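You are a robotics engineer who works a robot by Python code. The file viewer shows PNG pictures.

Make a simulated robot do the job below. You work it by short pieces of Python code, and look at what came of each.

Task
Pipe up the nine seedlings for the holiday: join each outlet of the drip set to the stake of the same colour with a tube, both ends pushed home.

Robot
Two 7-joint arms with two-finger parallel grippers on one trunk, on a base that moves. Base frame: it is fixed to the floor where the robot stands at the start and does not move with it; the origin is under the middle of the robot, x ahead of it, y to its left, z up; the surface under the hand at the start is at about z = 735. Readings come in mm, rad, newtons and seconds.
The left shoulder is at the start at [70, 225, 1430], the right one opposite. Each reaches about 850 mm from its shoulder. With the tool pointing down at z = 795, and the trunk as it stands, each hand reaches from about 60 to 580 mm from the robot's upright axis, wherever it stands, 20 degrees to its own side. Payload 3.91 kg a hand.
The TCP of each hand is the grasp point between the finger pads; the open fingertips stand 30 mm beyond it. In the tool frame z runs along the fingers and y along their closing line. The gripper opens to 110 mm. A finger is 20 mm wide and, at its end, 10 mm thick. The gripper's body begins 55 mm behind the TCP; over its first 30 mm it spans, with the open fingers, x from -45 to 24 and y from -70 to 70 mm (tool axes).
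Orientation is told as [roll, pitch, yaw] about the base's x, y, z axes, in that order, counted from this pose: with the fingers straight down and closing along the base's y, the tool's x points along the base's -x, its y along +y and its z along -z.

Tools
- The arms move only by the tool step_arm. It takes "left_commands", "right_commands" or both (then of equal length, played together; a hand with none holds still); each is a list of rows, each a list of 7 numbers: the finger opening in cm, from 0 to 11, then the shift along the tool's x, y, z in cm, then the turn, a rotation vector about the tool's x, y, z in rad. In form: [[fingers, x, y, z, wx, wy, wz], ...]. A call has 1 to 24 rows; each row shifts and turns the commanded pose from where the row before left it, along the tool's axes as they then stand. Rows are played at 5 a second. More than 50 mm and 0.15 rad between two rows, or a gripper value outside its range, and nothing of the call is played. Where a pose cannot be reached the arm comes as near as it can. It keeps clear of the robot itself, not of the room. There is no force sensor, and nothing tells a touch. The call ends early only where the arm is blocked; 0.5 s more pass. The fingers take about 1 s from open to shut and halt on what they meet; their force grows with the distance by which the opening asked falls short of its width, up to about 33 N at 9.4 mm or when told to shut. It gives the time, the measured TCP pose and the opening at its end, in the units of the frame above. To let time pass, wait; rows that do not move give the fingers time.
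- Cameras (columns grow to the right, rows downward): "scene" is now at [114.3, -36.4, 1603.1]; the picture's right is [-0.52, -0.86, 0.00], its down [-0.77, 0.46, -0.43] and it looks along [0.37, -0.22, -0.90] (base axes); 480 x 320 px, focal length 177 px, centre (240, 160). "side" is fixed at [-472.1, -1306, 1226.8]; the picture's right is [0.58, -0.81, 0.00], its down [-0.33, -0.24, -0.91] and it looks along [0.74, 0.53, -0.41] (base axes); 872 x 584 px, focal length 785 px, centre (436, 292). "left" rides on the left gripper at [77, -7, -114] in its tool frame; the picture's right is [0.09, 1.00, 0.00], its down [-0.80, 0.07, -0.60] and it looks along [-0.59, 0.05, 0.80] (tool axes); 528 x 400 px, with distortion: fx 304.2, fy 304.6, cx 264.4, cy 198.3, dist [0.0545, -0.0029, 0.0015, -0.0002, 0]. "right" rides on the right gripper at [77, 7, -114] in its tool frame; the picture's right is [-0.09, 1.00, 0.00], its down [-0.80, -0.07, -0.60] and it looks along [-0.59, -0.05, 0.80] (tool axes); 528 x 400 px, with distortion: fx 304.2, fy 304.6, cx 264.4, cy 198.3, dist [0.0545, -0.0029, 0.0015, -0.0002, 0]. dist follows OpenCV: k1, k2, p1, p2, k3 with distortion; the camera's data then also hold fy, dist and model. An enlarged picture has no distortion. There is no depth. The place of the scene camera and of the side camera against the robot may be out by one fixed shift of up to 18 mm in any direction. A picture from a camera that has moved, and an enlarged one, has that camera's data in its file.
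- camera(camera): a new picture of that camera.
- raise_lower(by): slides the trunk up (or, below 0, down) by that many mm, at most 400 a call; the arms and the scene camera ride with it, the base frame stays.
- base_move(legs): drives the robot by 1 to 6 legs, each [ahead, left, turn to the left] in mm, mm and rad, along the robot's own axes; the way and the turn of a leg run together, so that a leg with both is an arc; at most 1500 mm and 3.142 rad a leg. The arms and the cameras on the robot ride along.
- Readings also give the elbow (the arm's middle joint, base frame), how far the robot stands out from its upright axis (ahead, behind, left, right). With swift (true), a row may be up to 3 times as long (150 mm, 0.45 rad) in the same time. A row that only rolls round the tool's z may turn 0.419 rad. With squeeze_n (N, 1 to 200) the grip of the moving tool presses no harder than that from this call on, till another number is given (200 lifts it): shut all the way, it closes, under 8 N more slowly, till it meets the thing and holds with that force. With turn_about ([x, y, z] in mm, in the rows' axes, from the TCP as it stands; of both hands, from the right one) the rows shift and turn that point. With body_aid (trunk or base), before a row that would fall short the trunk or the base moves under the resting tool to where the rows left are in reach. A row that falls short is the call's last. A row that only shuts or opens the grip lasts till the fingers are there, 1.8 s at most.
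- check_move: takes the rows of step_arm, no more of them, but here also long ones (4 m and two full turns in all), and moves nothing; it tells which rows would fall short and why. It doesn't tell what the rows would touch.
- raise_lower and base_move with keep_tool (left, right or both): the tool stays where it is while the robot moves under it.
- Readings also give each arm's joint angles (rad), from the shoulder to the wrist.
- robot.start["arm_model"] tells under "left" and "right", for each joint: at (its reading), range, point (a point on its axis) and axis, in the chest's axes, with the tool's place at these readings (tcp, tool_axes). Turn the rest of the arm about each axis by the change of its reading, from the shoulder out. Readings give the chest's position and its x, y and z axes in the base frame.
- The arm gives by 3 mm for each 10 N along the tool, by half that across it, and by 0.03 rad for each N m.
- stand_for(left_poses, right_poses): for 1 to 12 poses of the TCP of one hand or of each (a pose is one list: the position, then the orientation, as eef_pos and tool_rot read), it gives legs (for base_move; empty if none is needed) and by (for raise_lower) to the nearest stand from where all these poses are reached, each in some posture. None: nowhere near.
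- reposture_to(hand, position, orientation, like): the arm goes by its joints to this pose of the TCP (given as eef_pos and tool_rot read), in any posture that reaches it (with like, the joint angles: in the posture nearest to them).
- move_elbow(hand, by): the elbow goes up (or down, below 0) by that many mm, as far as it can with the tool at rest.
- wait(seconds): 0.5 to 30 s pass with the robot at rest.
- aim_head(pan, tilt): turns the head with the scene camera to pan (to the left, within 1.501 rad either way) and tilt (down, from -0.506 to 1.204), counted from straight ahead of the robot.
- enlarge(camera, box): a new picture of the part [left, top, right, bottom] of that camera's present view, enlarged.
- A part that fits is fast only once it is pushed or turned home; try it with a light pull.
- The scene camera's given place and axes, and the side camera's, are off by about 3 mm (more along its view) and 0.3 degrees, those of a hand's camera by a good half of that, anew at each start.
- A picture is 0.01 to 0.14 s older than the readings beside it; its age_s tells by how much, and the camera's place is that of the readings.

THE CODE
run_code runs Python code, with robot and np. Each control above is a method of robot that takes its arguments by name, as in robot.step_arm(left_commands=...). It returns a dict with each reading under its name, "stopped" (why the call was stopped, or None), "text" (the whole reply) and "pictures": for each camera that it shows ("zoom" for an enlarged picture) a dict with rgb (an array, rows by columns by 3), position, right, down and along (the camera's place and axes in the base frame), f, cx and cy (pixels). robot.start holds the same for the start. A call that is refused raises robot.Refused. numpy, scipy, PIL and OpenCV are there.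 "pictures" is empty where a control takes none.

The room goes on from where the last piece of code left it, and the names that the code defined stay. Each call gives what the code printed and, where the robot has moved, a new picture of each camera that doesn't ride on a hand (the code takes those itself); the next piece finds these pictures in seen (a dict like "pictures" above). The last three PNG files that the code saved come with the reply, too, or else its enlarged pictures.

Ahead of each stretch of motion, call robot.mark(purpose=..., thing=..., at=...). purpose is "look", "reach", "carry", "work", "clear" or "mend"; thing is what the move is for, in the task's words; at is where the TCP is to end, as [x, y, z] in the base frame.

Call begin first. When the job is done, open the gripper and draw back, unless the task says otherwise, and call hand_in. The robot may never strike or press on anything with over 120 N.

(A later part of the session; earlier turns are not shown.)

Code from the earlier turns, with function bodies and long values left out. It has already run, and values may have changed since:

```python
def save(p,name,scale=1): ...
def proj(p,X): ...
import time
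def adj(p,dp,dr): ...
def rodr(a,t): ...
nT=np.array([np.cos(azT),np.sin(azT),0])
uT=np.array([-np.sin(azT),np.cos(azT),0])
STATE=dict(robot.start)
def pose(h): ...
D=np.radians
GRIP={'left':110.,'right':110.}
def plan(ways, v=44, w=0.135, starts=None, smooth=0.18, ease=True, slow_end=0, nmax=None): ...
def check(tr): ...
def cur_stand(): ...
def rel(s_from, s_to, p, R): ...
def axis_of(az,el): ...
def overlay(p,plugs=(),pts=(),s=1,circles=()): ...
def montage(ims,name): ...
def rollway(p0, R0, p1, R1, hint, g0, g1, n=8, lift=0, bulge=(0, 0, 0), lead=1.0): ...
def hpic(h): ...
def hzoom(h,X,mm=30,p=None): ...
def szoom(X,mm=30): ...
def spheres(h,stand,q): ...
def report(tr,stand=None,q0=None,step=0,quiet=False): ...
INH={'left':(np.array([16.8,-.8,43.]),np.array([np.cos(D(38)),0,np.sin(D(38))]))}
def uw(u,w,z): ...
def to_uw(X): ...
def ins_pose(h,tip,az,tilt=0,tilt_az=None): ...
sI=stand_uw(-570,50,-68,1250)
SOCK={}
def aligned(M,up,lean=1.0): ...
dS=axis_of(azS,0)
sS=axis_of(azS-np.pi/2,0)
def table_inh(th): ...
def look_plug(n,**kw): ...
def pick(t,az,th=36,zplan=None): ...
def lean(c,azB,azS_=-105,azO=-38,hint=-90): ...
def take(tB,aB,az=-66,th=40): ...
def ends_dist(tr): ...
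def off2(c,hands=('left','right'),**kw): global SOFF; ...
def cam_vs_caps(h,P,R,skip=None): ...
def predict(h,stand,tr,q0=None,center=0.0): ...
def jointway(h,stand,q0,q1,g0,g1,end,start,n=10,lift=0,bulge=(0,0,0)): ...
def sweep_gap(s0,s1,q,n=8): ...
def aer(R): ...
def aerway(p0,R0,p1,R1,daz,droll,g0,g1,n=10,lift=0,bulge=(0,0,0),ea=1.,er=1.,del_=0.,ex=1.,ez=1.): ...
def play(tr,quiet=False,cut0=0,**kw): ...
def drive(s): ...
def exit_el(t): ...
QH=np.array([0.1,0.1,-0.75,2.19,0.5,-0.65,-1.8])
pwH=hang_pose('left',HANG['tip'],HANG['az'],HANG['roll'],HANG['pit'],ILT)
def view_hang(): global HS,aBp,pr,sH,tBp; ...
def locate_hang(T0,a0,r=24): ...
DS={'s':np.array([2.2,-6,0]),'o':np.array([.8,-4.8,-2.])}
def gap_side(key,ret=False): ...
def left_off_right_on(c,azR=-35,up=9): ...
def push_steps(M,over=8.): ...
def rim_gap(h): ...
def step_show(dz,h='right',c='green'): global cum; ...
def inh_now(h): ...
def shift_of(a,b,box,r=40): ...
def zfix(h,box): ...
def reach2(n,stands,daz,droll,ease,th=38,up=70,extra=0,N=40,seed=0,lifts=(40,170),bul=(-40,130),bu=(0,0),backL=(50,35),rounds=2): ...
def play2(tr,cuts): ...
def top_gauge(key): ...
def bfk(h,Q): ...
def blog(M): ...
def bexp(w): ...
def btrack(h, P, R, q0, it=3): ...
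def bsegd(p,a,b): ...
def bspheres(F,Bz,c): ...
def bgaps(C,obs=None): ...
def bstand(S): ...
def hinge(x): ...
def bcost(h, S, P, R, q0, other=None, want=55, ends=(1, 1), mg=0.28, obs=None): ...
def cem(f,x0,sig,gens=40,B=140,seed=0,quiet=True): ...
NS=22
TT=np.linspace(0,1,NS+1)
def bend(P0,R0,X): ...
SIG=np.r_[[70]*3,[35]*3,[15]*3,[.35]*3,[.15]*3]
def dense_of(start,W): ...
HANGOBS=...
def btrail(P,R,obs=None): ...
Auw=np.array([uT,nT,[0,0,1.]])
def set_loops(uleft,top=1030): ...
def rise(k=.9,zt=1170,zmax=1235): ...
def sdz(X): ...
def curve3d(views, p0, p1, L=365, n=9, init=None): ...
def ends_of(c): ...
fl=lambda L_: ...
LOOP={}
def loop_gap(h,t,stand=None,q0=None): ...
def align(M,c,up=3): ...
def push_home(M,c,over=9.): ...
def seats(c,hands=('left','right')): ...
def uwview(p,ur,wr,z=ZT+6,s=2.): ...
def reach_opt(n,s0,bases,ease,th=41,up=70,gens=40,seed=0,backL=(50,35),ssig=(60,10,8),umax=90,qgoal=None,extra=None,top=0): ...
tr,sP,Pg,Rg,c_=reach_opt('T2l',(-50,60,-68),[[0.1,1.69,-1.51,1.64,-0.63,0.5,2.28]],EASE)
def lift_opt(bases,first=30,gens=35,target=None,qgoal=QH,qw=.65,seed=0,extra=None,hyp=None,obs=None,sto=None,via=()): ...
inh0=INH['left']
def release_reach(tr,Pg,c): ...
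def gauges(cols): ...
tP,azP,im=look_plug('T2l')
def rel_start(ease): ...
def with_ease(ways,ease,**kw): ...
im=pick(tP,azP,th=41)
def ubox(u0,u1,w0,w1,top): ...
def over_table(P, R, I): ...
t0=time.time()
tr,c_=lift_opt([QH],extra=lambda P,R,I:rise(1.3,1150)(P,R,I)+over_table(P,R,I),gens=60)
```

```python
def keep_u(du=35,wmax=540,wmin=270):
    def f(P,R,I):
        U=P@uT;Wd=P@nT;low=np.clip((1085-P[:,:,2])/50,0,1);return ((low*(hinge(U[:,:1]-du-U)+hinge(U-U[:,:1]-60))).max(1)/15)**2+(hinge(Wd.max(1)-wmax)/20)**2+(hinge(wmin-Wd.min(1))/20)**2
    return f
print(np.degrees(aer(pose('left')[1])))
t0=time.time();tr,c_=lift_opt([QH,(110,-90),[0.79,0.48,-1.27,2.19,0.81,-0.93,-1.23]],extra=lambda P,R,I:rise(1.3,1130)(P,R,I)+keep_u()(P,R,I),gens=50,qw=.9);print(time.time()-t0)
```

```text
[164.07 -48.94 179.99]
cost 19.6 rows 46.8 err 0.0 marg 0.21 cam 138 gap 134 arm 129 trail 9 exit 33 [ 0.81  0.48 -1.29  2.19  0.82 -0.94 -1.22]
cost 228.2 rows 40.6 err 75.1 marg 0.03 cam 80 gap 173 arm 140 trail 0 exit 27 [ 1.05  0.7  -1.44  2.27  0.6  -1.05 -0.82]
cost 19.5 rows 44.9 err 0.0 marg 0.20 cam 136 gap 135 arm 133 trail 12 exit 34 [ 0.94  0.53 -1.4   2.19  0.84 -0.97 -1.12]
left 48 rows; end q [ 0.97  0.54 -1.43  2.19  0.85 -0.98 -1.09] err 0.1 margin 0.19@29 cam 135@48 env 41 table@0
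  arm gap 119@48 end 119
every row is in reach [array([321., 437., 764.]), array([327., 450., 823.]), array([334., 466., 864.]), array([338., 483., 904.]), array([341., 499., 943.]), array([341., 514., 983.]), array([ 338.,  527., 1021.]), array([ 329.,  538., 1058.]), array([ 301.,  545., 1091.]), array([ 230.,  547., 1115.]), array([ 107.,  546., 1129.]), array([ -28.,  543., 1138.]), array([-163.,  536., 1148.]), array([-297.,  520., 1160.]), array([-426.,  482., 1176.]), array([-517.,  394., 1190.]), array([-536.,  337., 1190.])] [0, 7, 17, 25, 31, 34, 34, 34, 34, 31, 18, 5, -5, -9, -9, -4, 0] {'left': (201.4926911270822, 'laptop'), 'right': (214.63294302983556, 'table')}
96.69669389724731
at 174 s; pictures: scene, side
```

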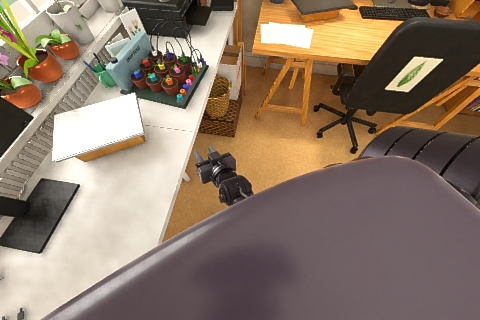

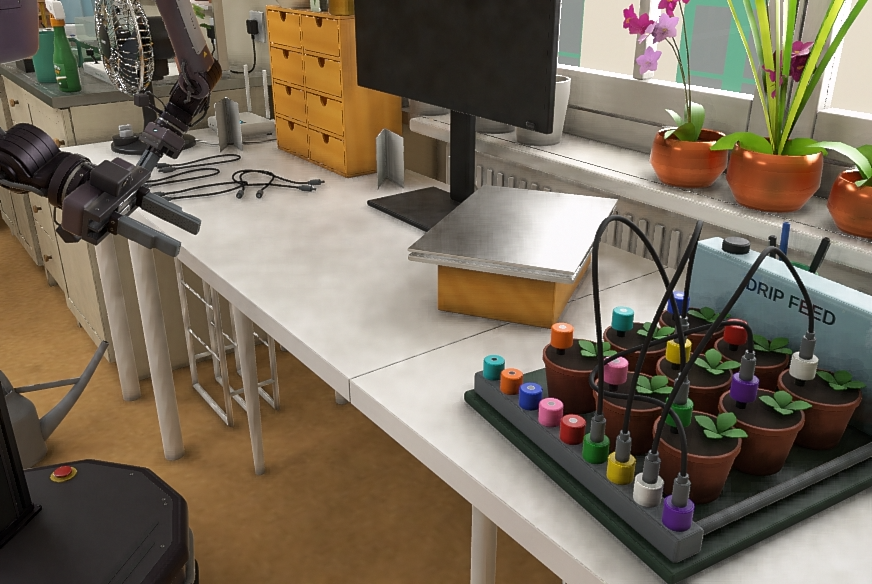

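```python
def prof(tr,k=3):
    Q=predict('left',cur_stand(),tr['left'])
    for (P,R,g),q in list(zip(tr['left'],Q))[::k]:
        ex=-(R@INH['left'][1]);print(to_uw(P).round(),np.degrees(aer(R)).round(),'exit',to_uw(ex).round(2),q[:7].round(2))
prof(tr);trA=tr
P,R=pose('left');via=[(P+[0,0,160]+nT*25,R,0),(P+[0,0,290]+nT*50,rodr(np.array([0,0,1.]),D(-20))@R,0)]
print(predict('left',cur_stand(),via).round(2))
t0=time.time();tr,c_=lift_opt([[0.94,0.53,-1.4,2.19,0.84,-0.97,-1.12]],extra=lambda P,R,I:rise(1.3,1130)(P,R,I)+keep_u(wmax=600)(P,R,I),gens=60,qw=.9,via=via);print(time.time()-t0);prof(tr)
```

```text
[321. 437. 764.] [164. -49. 180.] exit [ 0.04  1.   -0.  ] [-0.06  1.47 -1.58  1.   -0.66  0.95  2.01]
[327. 450. 823.] [ 153.  -56. -173.] exit [-0.24  0.96  0.12] [-0.09  1.77 -1.58  1.36 -0.49  0.75  1.87]
[334. 466. 864.] [ 137.  -65. -166.] exit [-0.56  0.78  0.29] [-0.1   1.98 -1.62  1.59 -0.29  0.55  1.6 ]
[338. 483. 904.] [ 115.  -74. -165.] exit [-0.77  0.47  0.43] [-0.12  2.14 -1.7   1.74 -0.06  0.41  1.27]
[341. 499. 943.] [ 76. -80. 178.] exit [-0.85  0.09  0.51] [-0.13  2.27 -1.81  1.82  0.2   0.35  0.91]
[341. 514. 983.] [ 17. -81. 142.] exit [-0.78 -0.3   0.55] [-0.11  2.34 -1.94  1.82  0.46  0.38  0.54]
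[ 338.  527. 1021.] [-28. -78. 120.] exit [-0.56 -0.61  0.56] [-0.07  2.37 -2.06  1.75  0.7   0.5   0.22]
[ 329.  538. 1058.] [-62. -74. 109.] exit [-0.22 -0.8   0.56] [-0.    2.37 -2.14  1.62  0.92  0.7  -0.03]
[ 301.  545. 1091.] [-96. -67.  98.] exit [ 0.19 -0.81  0.56] [ 0.12  2.36 -2.14  1.46  1.12  0.99 -0.13]
[ 230.  547. 1115.] [-120.  -51.   90.] exit [ 0.56 -0.65  0.51] [ 0.4   2.37 -1.99  1.4   1.25  1.42  0.02]
[ 107.  546. 1129.] [-126.  -28.   90.] exit [ 0.78 -0.54  0.31] [ 0.78  2.36 -1.83  1.63  1.13  1.6   0.22]
[ -28.  543. 1138.] [-122.   -8.   91.] exit [ 0.81 -0.57  0.08] [ 0.79  2.27 -1.79  1.91  1.11  1.27  0.21]
[-163.  536. 1148.] [-114.    7.   90.] exit [ 0.72 -0.69 -0.08] [ 0.73  2.08 -1.67  2.16  1.01  0.8  -0.01]
[-297.  520. 1160.] [-103.   17.   88.] exit [ 0.56 -0.81 -0.16] [ 0.78  1.7  -1.57  2.28  0.91  0.28 -0.3 ]
[-426.  482. 1176.] [-91.  19.  85.] exit [ 0.39 -0.91 -0.16] [ 0.86  1.17 -1.49  2.22  0.91 -0.24 -0.64]
[-517.  394. 1190.] [-87.   9.  87.] exit [ 0.34 -0.94 -0.07] [ 0.94  0.7  -1.44  2.17  0.91 -0.73 -1.  ]
[-536.  337. 1190.] [-90.   0.  90.] exit [ 0.38 -0.92 -0.  ] [ 0.97  0.54 -1.43  2.19  0.85 -0.98 -1.09]
[[ -0.12   1.93  -1.51   1.37  -0.75   1.04   1.92   0.05   0.     0.63 137.67]
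 [ -0.29   2.31  -1.39   1.59  -0.82   1.     1.58   0.02   0.     0.26 151.27]]
cost 19.7 rows 43.6 err 0.7 marg 0.20 cam 133 gap 177 arm 94 trail 6 exit 30 [ 1.02  0.55 -1.47  2.19  0.86 -1.   -1.06]
left 51 rows; end q [ 1.03  0.55 -1.48  2.18  0.86 -1.   -1.05] err 0.1 margin 0.19@28 cam 131@49 env 41 table@0
  arm gap 96@34 end 122
every row is in reach [array([321., 437., 764.]), array([321., 453., 877.]), array([ 322.,  476., 1012.]), array([ 330.,  460., 1074.]), array([ 324.,  432., 1092.]), array([ 296.,  403., 1104.]), array([ 244.,  372., 1110.]), array([ 170.,  342., 1110.]), array([  78.,  312., 1107.]), array([ -27.,  287., 1102.]), array([-140.,  272., 1100.]), array([-263.,  279., 1115.]), array([-350.,  310., 1147.]), array([-399.,  327., 1168.]), array([-441.,  336., 1181.]), array([-481.,  339., 1188.]), array([-519.,  338., 1190.]), array([-536.,  337., 1190.])] [0, 0, -1, -3, 0, 9, 19, 27, 30, 25, 13, -3, -3, 3, 8, 8, 3, 0] {'left': (213.3706645185551, 'laptop'), 'right': (214.63294302983556, 'table')}
39.11170053482056
[321. 437. 764.] [164. -49. 180.] exit [ 0.04  1.   -0.  ] [-0.06  1.47 -1.58  1.   -0.66  0.95  2.01]
[321. 453. 877.] [ 163.  -49. -180.] exit [ 0.02  1.   -0.  ] [-0.08  1.82 -1.53  1.31 -0.73  0.96  1.94]
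[ 322.  476. 1012.] [ 152.  -48. -177.] exit [-0.2   0.98 -0.01] [-0.24  2.18 -1.41  1.51 -0.84  1.02  1.63]
[ 330.  460. 1074.] [ 159.  -42. -150.] exit [-0.42  0.91 -0.05] [-0.48  2.25 -1.46  1.49 -0.72  1.3   1.16]
[ 324.  432. 1092.] [ 171.  -32. -122.] exit [-0.51  0.86  0.01] [-0.69  2.19 -1.5   1.46 -0.52  1.55  0.83]
[ 296.  403. 1104.] [179. -22. -98.] exit [-0.52  0.84  0.15] [-0.83  2.19 -1.5   1.53 -0.3   1.7   0.58]
[ 244.  372. 1110.] [-175.  -11.  -75.] exit [-0.42  0.85  0.32] [-0.92  2.25 -1.45  1.7  -0.09  1.77  0.39]
[ 170.  342. 1110.] [-171.    0.  -53.] exit [-0.24  0.86  0.46] [-0.93  2.33 -1.35  1.92  0.09  1.8   0.25]
[  78.  312. 1107.] [-171.   11.  -31.] exit [0.01 0.86 0.5 ] [-0.77  2.36 -1.2   2.16  0.15  1.81  0.2 ]
[ -27.  287. 1102.] [-174.   23.   -9.] exit [0.27 0.87 0.43] [-0.3   2.1  -1.11  2.31  0.02  1.75  0.3 ]
[-140.  272. 1100.] [180.  35.  15.] exit [0.48 0.85 0.22] [ 0.38  1.58 -1.47  2.27  0.26  1.6   0.61]
[-263.  279. 1115.] [174.  45.  40.] exit [ 0.66  0.75 -0.05] [ 0.42  1.05 -1.33  2.03  0.72  1.46  0.87]
[-350.  310. 1147.] [-169.   41.   49.] exit [ 0.89  0.44 -0.06] [ 0.59  1.   -1.33  1.98  0.7   1.14  0.63]
[-399.  327. 1168.] [-150.   31.   53.] exit [1.   0.08 0.06] [ 0.74  1.1  -1.37  2.11  0.57  0.73  0.33]
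[-441.  336. 1181.] [-132.   20.   60.] exit [ 0.95 -0.3   0.13] [ 0.84  1.13 -1.37  2.24  0.45  0.25  0.05]
[-481.  339. 1188.] [-115.   10.   71.] exit [ 0.77 -0.63  0.13] [ 0.91  1.01 -1.36  2.31  0.4  -0.29 -0.24]
[-519.  338. 1190.] [-98.   2.  83.] exit [ 0.52 -0.86  0.06] [ 0.96  0.73 -1.39  2.27  0.55 -0.81 -0.69]
[-536.  337. 1190.] [-90.  -0.  90.] exit [ 0.38 -0.92  0.  ] [ 1.03  0.55 -1.48  2.18  0.86 -1.   -1.05]
at 174 s; pictures: scene, side
```

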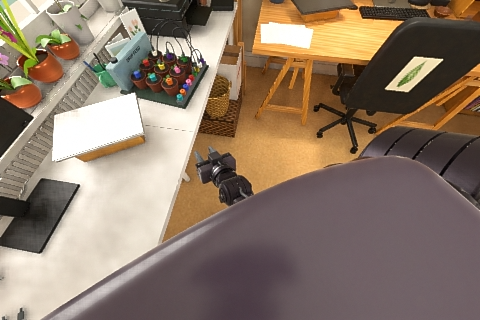

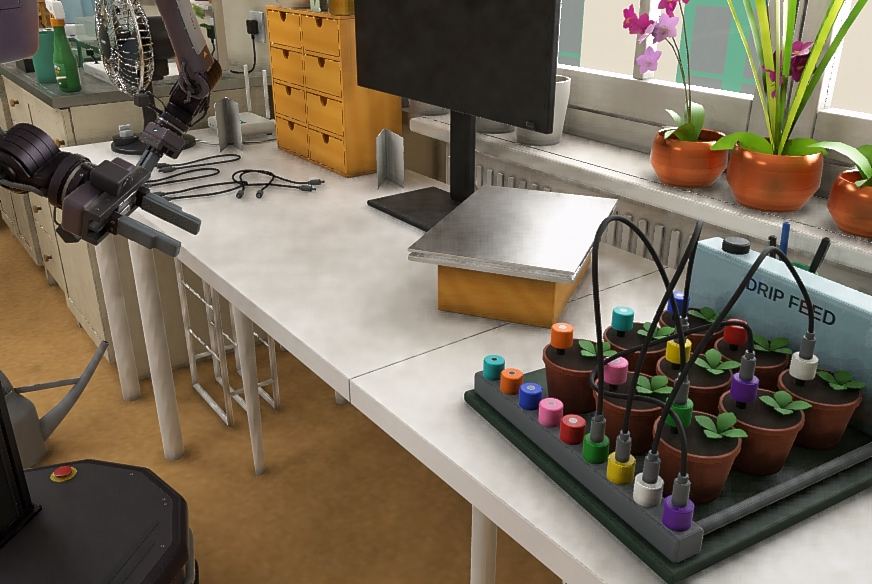

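```python
tr=trA;robot.mark(purpose='carry',thing='tube to the drip set',at=[float(v) for v in pwH[0]])
play({'left':tr['left'][:25]});s=szoom(uw(260,540,850),200);save(s,'b.png')
print(predict('left',cur_stand(),tr['left'][24:])[:,7:11].round(2)[::4])
```

```text
left 24 rows; err [-2.84  2.39  2.85] w 11.7 q [ 0.13  2.38 -2.14  1.48  1.1   1.   -0.15]
[[  0.04   0.     0.2  183.22]
 [  0.03   0.     0.19 174.29]
 [  0.02   0.     0.25 177.02]
 [  0.04   0.     0.35 183.6 ]
 [  0.05   0.     0.24 169.69]
 [  0.04   0.     0.34 146.99]
 [  0.     0.     0.33 133.97]]
at 180 s; pictures: scene, side, b.png
```

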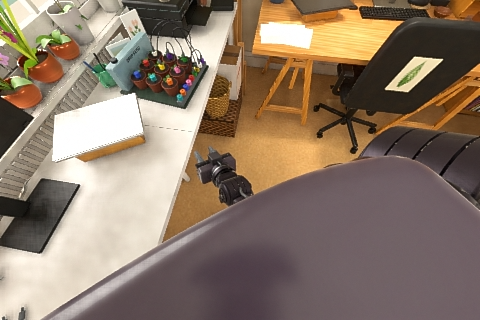

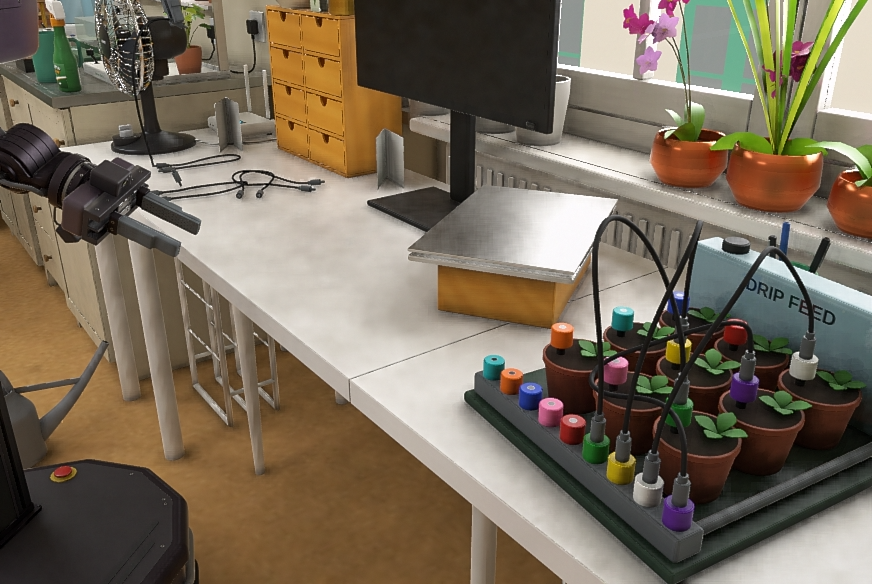

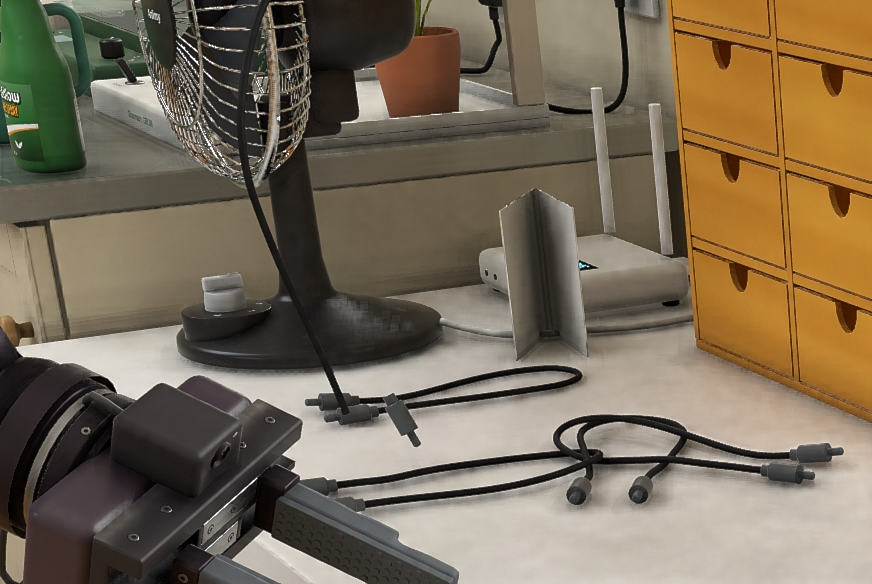

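```python
s=szoom(uw(270,480,800),90);save(s,'b.png');print(STATE['clock'],s.get('age_s'))
save(hpic('left'),'a.png',1.5)
```

```text
179.7 0.103
at 182 s; pictures: b.png, a.png
```

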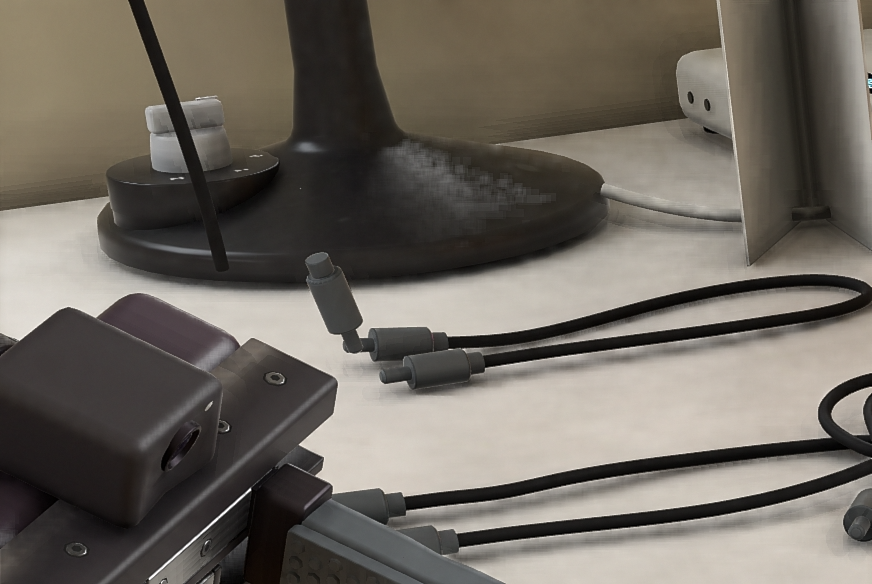

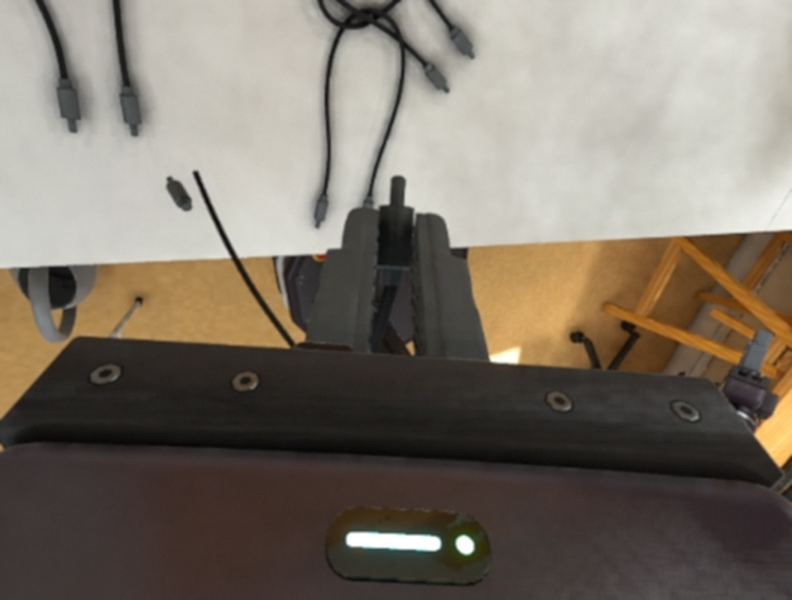

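```python
play({'left':tr['left'][24:]});drive(sI);view_hang()
```

```text
left 24 rows; err [-0.28 -0.46  2.  ] w 11.7 q [ 1.01  0.54 -1.46  2.19  0.86 -1.   -1.07]
base None [-569.43   52.13 1252.1 ] -67.9 t 193.1
at 195 s; pictures: scene, side, a.png
```

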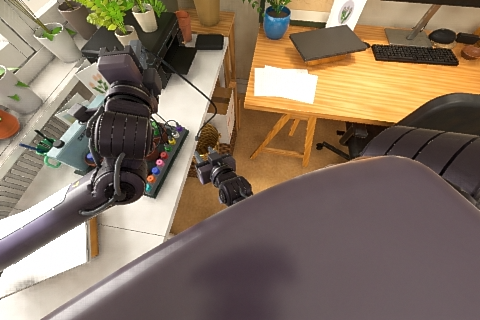

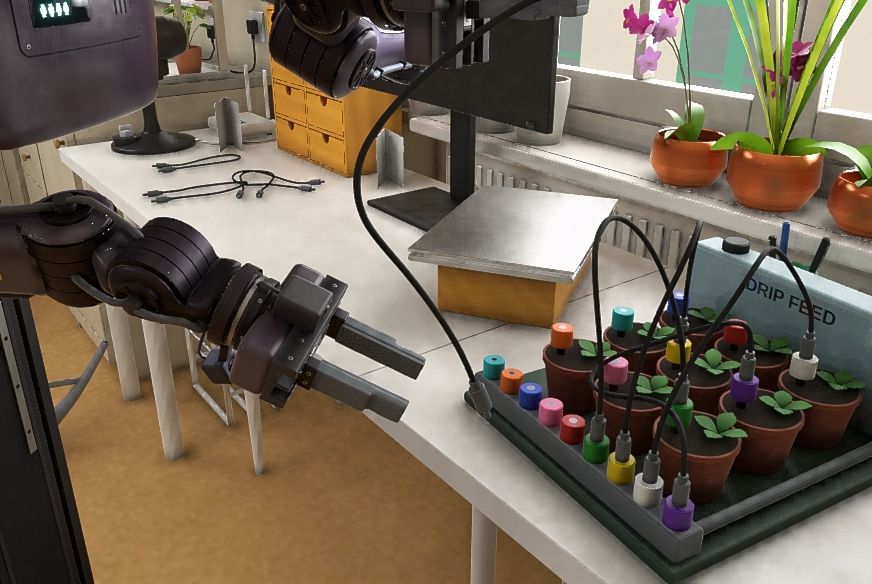

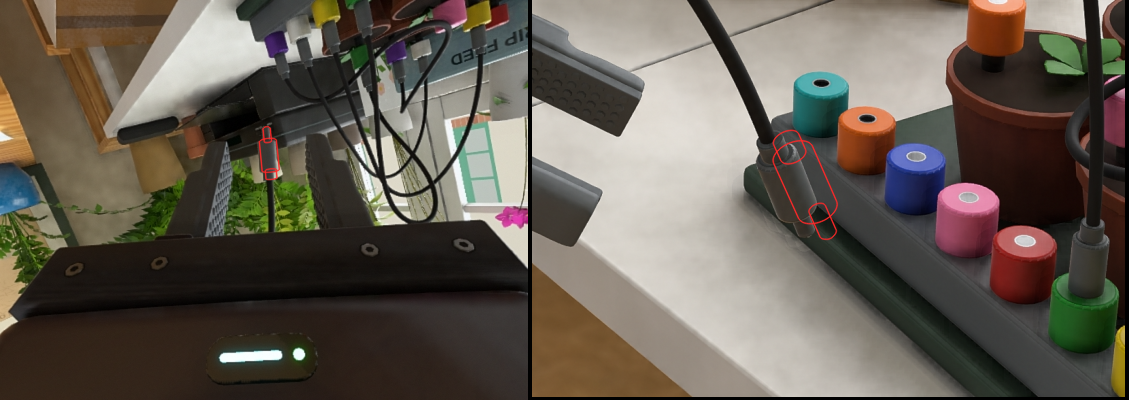

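```python
tB,aB=locate_hang(tBp,aBp)
Cp=SOCK['s','pink'];vs=szoom(Cp+[0,0,10],45);hp=hpic('right');vr=hzoom('right',Cp+[0,0,10],45,p=hp)
montage([overlay(vs,pts=[Cp]),overlay(vr,pts=[Cp],s=1.46)],'b.png')
for c in('pink','red'):
    for azB in(-95,-80,-65): print(lean(c,azB))
```

```text
coarse 0.94
coarse 0.84
(0.6, 0.7, 37.7)
B [-990.28  315.23  872.37] [-0.06  0.34 -0.94] miss [-0.13 -0.04 -0.2 ] (((0.97, 0.14, 1.0), (0.81, 0.18, 0.96)), (None, 0.15, 1.0), (None, 0.14, 0.98), 62)
B [-990.25  315.21  872.37] [-0.06  0.34 -0.94] miss [-0.13 -0.04 -0.2 ] (((0.97, 0.15, 1.0), (0.87, 0.15, 0.99)), (None, 0.15, 1.0), (None, 0.13, 0.99), 62)
moved 0.04
pink azB -95: right -13..32 apex (  29, -74,z982)
pink azB -80: right -13..23 apex (  21, -74,z984)
pink azB -65: right -13..14 apex (  13, -74,z986)
red azB -95: right -4..42 apex (  41, -16,z965)
red azB -80: right -4..27 apex (  25, -18,z970)
red azB -65: right -4..10 apex (   8, -20,z973)
at 196 s; pictures: a.png, b.png
```

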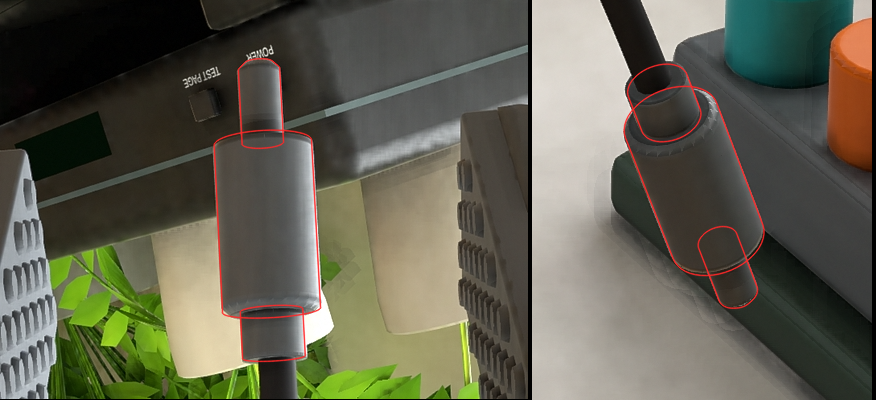

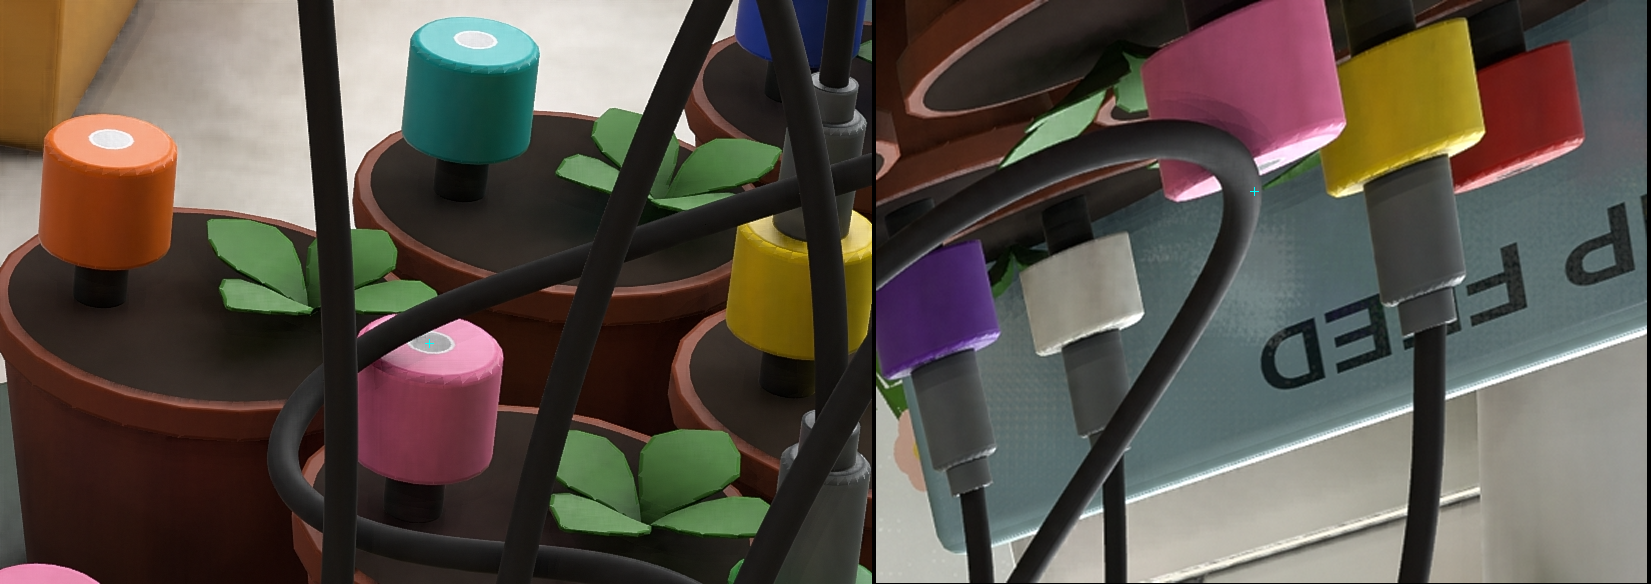

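```python
def pin(p,X,uv):
    # shift the camera across its view so that X falls on the pixel uv
    u=proj(p,X)[0];dep=(X-p['position'])@p['along'];return adj(p,-((uv[0]-u[0])*p['right']+(uv[1]-u[1])*p['down'])*dep/p['f'],np.zeros(3))
f_=lambda L_:[((x-876)/1.46,y/1.46) for x,y in L_]
vr2=pin(vr,Cp,f_([(1268,162)])[0]);vs2=pin(vs,Cp,(430,342));print(proj(vr2,Cp),proj(vs2,Cp))
o=SOCK['o','yellow'];init=np.array([o+sS*s_+dS*d_+[0,0,z_-o[2]] for s_,d_,z_ in[(40,15,870),(-30,15,840),(-85,30,830),(-50,70,860),(-10,120,895)]])
LOOP['purple']=curve3d([(vs2,[(680,585),(580,563),(450,552),(350,535),(295,495),(284,450),(310,392),(380,338),(470,292),(600,255),(720,212),(860,172)]),(vr2,f_([(880,255),(960,200),(1050,160),(1150,138),(1215,148),(1243,185),(1230,260),(1180,350),(1110,450),(1030,570)]))],*ends_of('purple'),init=init)
X=LOOP['purple'];print([sdz(x) for x in X[50:120:5]]);d=np.linalg.norm((X-Cp)[:,:2],axis=1);print(d.min(),sdz(X[d.argmin()]))
INH['left']=(np.array([16.1,.4,44.6]),np.array([np.cos(D(34.5)),0,np.sin(D(34.5))]))
for az in(-105,-115,-125):
    Pl,Rl=ins_pose('left',Cp-[0,0,10.6],D(az));T=(X-Pl)@Rl;dd=np.linalg.norm(np.maximum(abs(T-[0,0,-12.5])-[10,16,42.5],0),axis=1)-2.7;print(az,'finger gap %.1f'%dd.min(),cam_vs_caps('left',Pl,Rl))
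```

```text
[[268.49 110.96]] [[430. 342.]]
fit 1.1 L 365
[array([-37.,  11., 838.]), array([-48.,  10., 835.]), array([-58.,  13., 834.]), array([-67.,  17., 834.]), array([-73.,  22., 835.]), array([-78.,  29., 838.]), array([-80.,  36., 841.]), array([-79.,  43., 845.]), array([-75.,  49., 849.]), array([-70.,  55., 854.]), array([-63.,  61., 860.]), array([-55.,  65., 865.]), array([-47.,  69., 872.]), array([-38.,  72., 879.])]
6.959320200593314 [-73.  52. 851.]
-105 finger gap 1.6 (63.4, ('o', 'teal'))
-115 finger gap 3.5 (68.9, ('s', 'orange'))
-125 finger gap 4.9 (68.2, ('s', 'orange'))
at 196 s; pictures: none, as the robot has not moved
```

```python
montage(take(tB,aB,-80),'a.png');print(STATE['right_gripper_width'])
def hover_plan(c,azL=-105,azR=-35,up=9,offR=(0,0,0),offL=(0,0,0),roll=-90,liftR=10,bul=35,pre=(45,15)):
    Pl,Rl=ins_pose('left',SOCK['s',c]+DS['s']+[0,0,up]+offL,D(azL));Pr,Rr=ins_pose('right',SOCK['o',c]+DS['o']+[0,0,up]+offR,D(azR))
    WL=rollway(*pose('left'),Pl+[0,0,pre[0]]-axis_of(D(azL),0)*pre[1],Rl,D(roll),0,0,n=7,bulge=uT*bul if np.isscalar(bul) else bul)+[(Pl,Rl,0)]
    WR=rollway(*pose('right'),Pr+[0,0,12]-dS*30,Rr,0,0,0,n=7,lift=liftR)+[(Pr,Rr,0)]
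    tr=plan({'left':WL,'right':WR},v=40,slow_end=1.5);q=report(tr);c_=check(tr);print(c_[:300],max(ends_dist(tr)),ends_dist(tr)[0])
    print([(sdz(a[0]+a[1]@INH['left'][0]),sdz(b[0]+b[1]@INH['right'][0])) for a,b in list(zip(tr['left'],tr['right']))[::2]]);print(loop_gap('left',tr['left']),loop_gap('right',tr['right']),cam_vs_caps('left',Pl-[0,0,up+10.6]-np.array(offL),Rl));return tr,q,c_
DS['s']=np.array([1.8,-7.5,-1.]);DS['o']=np.array([1.6,-5.,-2.3])
tr,q,c_=hover_plan('pink',azL=-112,offR=-dS*55+[0,0,8],offL=-sS*22+dS*6,up=12,bul=60,pre=(40,25))
```

```text
approach [-29.98   3.3   52.23]
right 7 rows; err [-2.14 -0.71  1.96] w 11.4 q [-0.42 -0.12 -0.57  2.04  0.7  -0.41 -0.07]
in hand [19.56 -0.03 40.67] vs [19.29  0.   40.4 ] (0.98, 0.1, 1.0)
11.4
left 15 rows; end q [ 0.68  0.99 -1.13  1.74 -0.33 -0.13  1.05] err 0.0 margin 0.12@5 cam 124@3 env 54 pots@15
right 15 rows; end q [-0.18 -0.02 -0.5   1.84  0.   -0.82 -0.14] err 0.1 margin 0.29@1 cam 122@12 env 123 pots@15
  arm gap 67@15 end 67
every row is in reach 288 288
[(array([  10.,  -58., 1190.]), array([ -13., -133.,  871.])), (array([ -30.,  -43., 1151.]), array([ -24., -126.,  869.])), (array([ -73.,  -24., 1100.]), array([ -39., -118.,  865.])), (array([-104.,   -4., 1049.]), array([ -54., -109.,  858.])), (array([-122.,   17.,  998.]), array([ -69., -101.,  850.])), (array([-128.,   38.,  950.]), array([-83., -92., 840.])), (array([-122.,   61.,  902.]), array([-98., -83., 827.])), (array([-100.,   67.,  860.]), array([-101.,  -58.,  815.]))]
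{'green': (60, 7, 78), 'purple': (21, 15, 21)} {'green': (61, 15, 61), 'purple': (58, 15, 58)} (64.6, ('s', 'orange'))
at 198 s; pictures: scene, side, a.png
```

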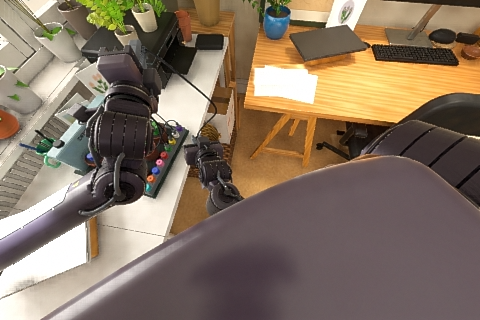

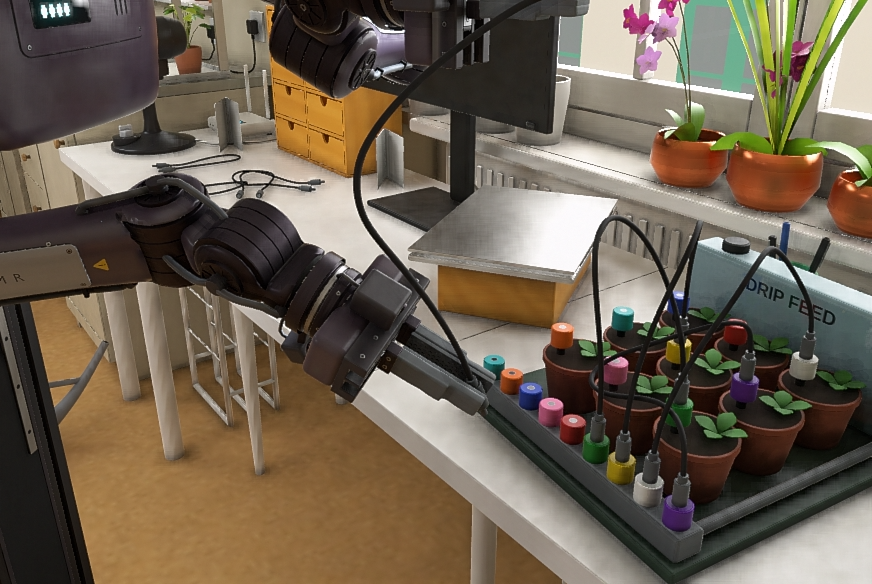

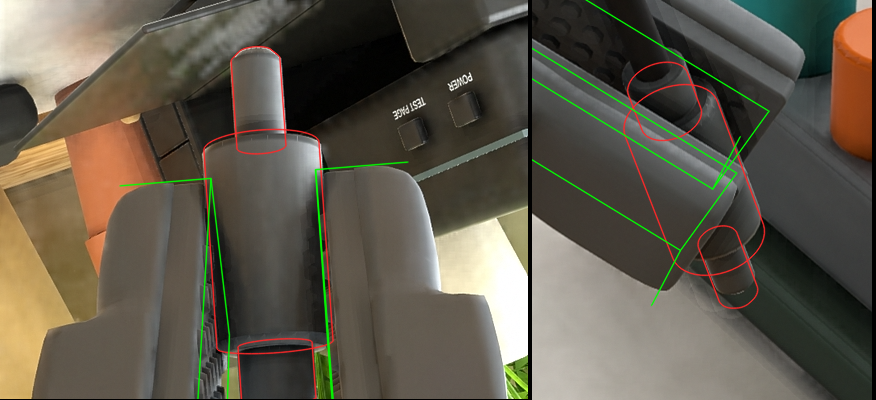

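```python
tr,q,c_=hover_plan('pink',azL=-108,offR=-dS*55+[0,0,8],offL=-sS*20+dS*4,up=12,bul=uT*45+nT*35,pre=(40,25))
if c_=='every row is in reach' and q['info']['left'][1]>.15 and q['info']['gap']>40:
    robot.mark(purpose='carry',thing='tube to the pink stake and outlet',at=[float(v) for v in tr['left'][-1][0]]);play(tr);time.sleep(.5)
    hp=hpic('left');vl=hzoom('left',Cp+[0,0,10],32,p=hp);vs=szoom(Cp+[0,0,10],40);hp=hpic('right');vr=hzoom('right',Cp+[0,0,10],35,p=hp)
    montage([overlay(vl,pts=[Cp],s=1.46),overlay(vs,pts=[Cp])],'a.png');montage([overlay(vr,pts=[Cp],s=1.46)],'b.png')
```

```text
left 16 rows; end q [ 0.61  0.97 -1.07  1.77 -0.31 -0.22  1.06] err 0.0 margin 0.19@4 cam 124@3 env 51 pots@16
right 16 rows; end q [-0.18 -0.02 -0.5   1.84  0.   -0.82 -0.14] err 0.1 margin 0.29@1 cam 122@13 env 123 pots@16
  arm gap 59@16 end 59
every row is in reach 288 288
[(array([  10.,  -58., 1190.]), array([ -13., -133.,  871.])), (array([ -23.,  -30., 1154.]), array([ -23., -127.,  869.])), (array([ -60.,    1., 1106.]), array([ -37., -119.,  865.])), (array([ -88.,   26., 1059.]), array([ -51., -111.,  860.])), (array([-108.,   44., 1012.]), array([ -65., -103.,  853.])), (array([-119.,   55.,  966.]), array([-78., -95., 844.])), (array([-121.,   61.,  922.]), array([-92., -87., 833.])), (array([-107.,   63.,  876.]), array([-101.,  -69.,  820.])), (array([-93.,  65., 852.]), array([-101.,  -51.,  813.]))]
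{'green': (56, 8, 74), 'purple': (18, 16, 18)} {'green': (61, 16, 61), 'purple': (58, 16, 58)} (63.1, ('o', 'teal'))
left 16 rows; err [0.06 1.55 0.57] w 11.7 q [ 0.63  0.98 -1.1   1.78 -0.3  -0.22  1.07]
right 16 rows; err [-0.52 -0.77  4.18] w 11.4 q [-0.18 -0.01 -0.5   1.84  0.01 -0.82 -0.13]
at 202 s; pictures: scene, side, a.png, b.png
```

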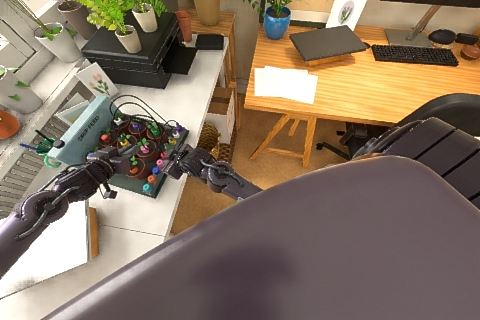

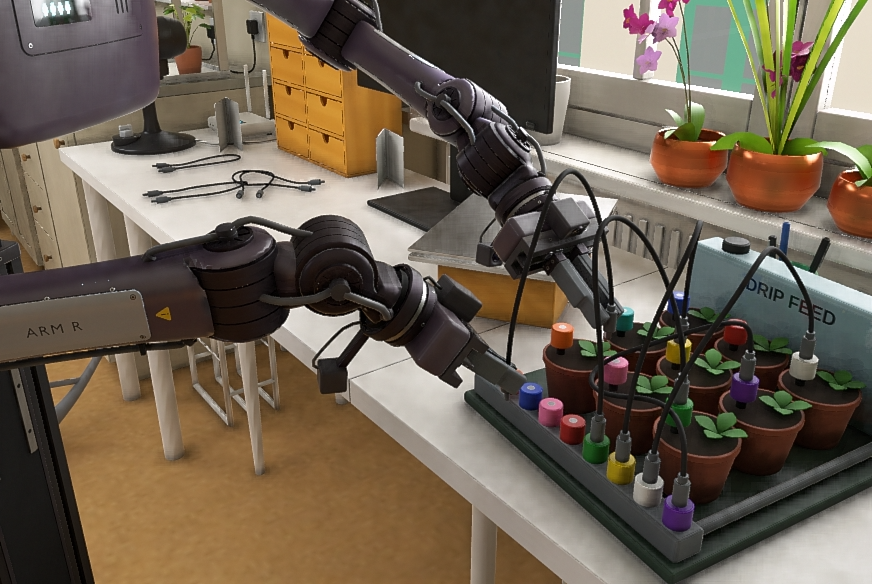

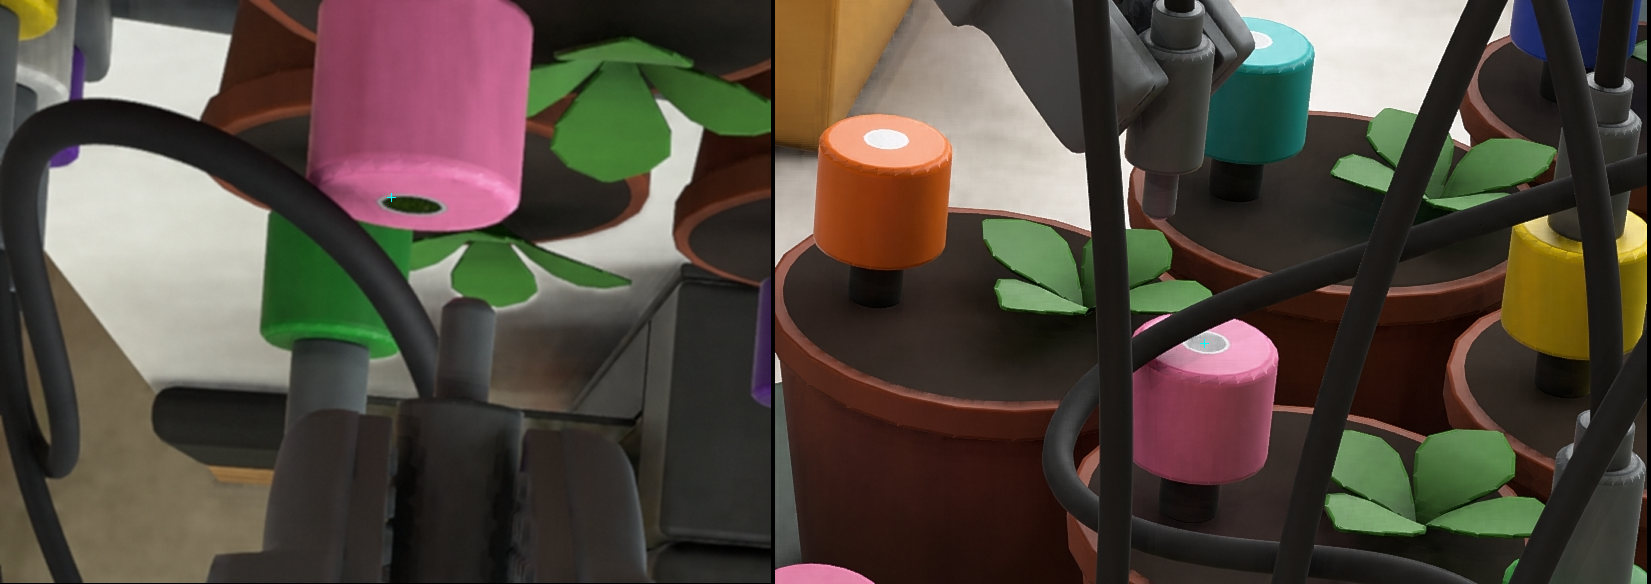

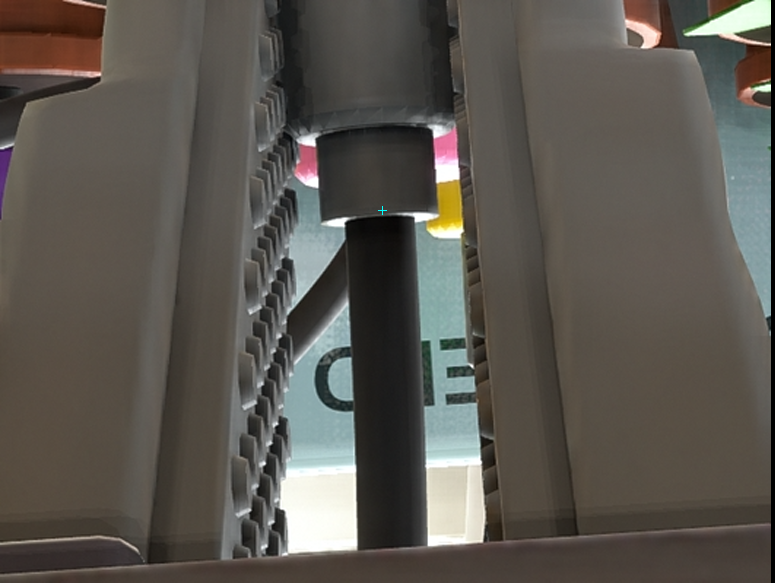

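```python
g_=lambda L_:[(x/1.46,y/1.46) for x,y in L_]
vl2=pin(vl,Cp,g_([(412,204)])[0])
X=curve3d([(vs2,[(680,585),(580,563),(450,552),(350,535),(295,495),(284,450),(310,392),(380,338),(470,292),(600,255),(720,212),(860,172)]),(vr2,f_([(880,255),(960,200),(1050,160),(1150,138),(1215,148),(1243,185),(1230,260),(1180,350),(1110,450),(1030,570)])),(vl2,g_([(60,455),(35,350),(22,220),(35,150),(100,120),(180,135),(260,178),(330,232),(385,293),(425,360)]))],*ends_of('purple'),n=11,init=np.array([LOOP['purple'][i] for i in(25,42,60,78,96,114,134)]))
LOOP['purple']=X;E=np.c_[(X-Cp)@sS,(X-Cp)@dS,X[:,2]-Cp[2]];k=np.linalg.norm(E[:,:2],axis=1)<26;print(np.c_[E[k],np.linalg.norm(E[k,:2],axis=1)].round(1))
M=off2('pink',('left',),search=9.)
```

```text
fit 2.6 L 366
[[  0.3 -25.5  -3.4  25.5]
 [  0.1 -24.5  -3.1  24.5]
 [ -0.1 -23.5  -2.7  23.5]
 [ -0.2 -22.5  -2.4  22.5]
 [ -0.3 -21.4  -2.   21.4]
 [ -0.4 -20.3  -1.5  20.4]
 [ -0.4 -19.3  -1.1  19.3]
 [ -0.4 -18.2  -0.7  18.2]
 [ -0.4 -17.1  -0.2  17.1]
 [ -0.3 -16.    0.3  16. ]
 [ -0.2 -14.9   0.8  14.9]
 [ -0.1 -13.7   1.4  13.7]
 [  0.1 -12.6   1.9  12.6]
 [  0.3 -11.5   2.5  11.5]
 [  0.6 -10.4   3.1  10.4]
 [  0.9  -9.2   3.8   9.3]
 [  1.2  -8.1   4.4   8.2]
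 [  1.6  -7.    5.1   7.2]
 [  2.1  -6.    5.8   6.3]
 [  2.6  -4.9   6.5   5.5]
 [  3.1  -3.9   7.2   5. ]
 [  3.8  -2.8   7.9   4.7]
 [  4.4  -1.9   8.7   4.8]
 [  5.1  -0.9   9.5   5.2]
 [  5.9   0.   10.3   5.9]
 [  6.8   0.9  11.1   6.8]
 [  7.7   1.8  12.    7.9]
 [  8.6   2.6  12.8   9. ]
 [  9.7   3.4  13.7  10.3]
 [ 10.8   4.2  14.6  11.5]
 [ 11.9   4.9  15.5  12.9]
 [ 13.1   5.5  16.5  14.2]
 [ 14.4   6.2  17.4  15.6]
 [ 15.6   6.8  18.4  17.1]
 [ 17.    7.4  19.4  18.5]
 [ 18.4   8.   20.4  20. ]
 [ 19.8   8.5  21.5  21.5]
 [ 21.2   9.   22.5  23. ]
 [ 22.7   9.5  23.6  24.6]]
left ('s', 'pink') to mouth [-11.76 -15.06 -14.35] miss 0.15 lean [-0.29  0.01] inh [16.    0.5  44.52] th 34.5 
   mouth-SOCK [ 0.33 -6.9  -1.23] side moved [ 0.17 -0.24  0.14] soff [0.29 6.91 0.95] (None, 0.07, 0.97) (0.94, 0.09, 0.93) (0.95, 0.04, 0.17) (None, 0.12, -0.25)
at 202 s; pictures: a.png
```

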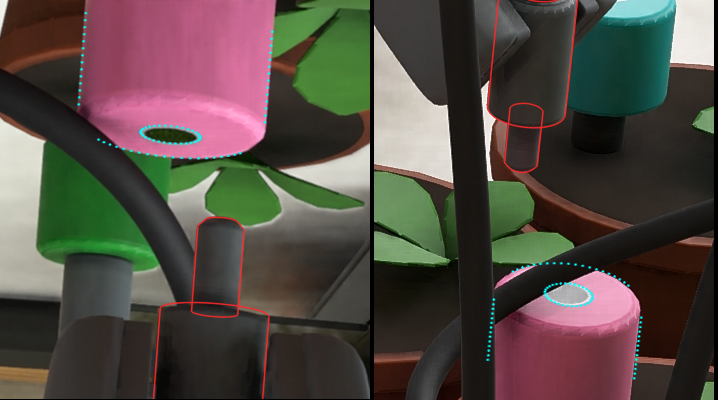

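```python
m=M['left'];Pa,Ra=aligned(m,0.);W=[(Pa+sS*s_+dS*d_+[0,0,z_],Ra,0) for s_,d_,z_ in[(-9,3.5,3.5),(0,0,2.6),(12.5,-6.5,2.6)]]
robot.mark(purpose='work',thing='brush the purple tube off the pink stake',at=[float(v) for v in W[-1][0]])
t1=plan({'left':W},v=9,w=.06,smooth=.12);assert check(t1)=='every row is in reach';play(t1);time.sleep(.6)
hp=hpic('left');vl=hzoom('left',Cp+[0,0,5],32,p=hp);vs=szoom(Cp+[0,0,5],40)
montage([overlay(vl,s=1.46),overlay(vs)],'a.png')
```

```text
left 6 rows; err [ 1.44  0.56 -1.87] w 11.7 q [ 0.65  0.86 -1.11  1.7  -0.29 -0.27  1.03]
at 204 s; pictures: scene, side, a.png
```

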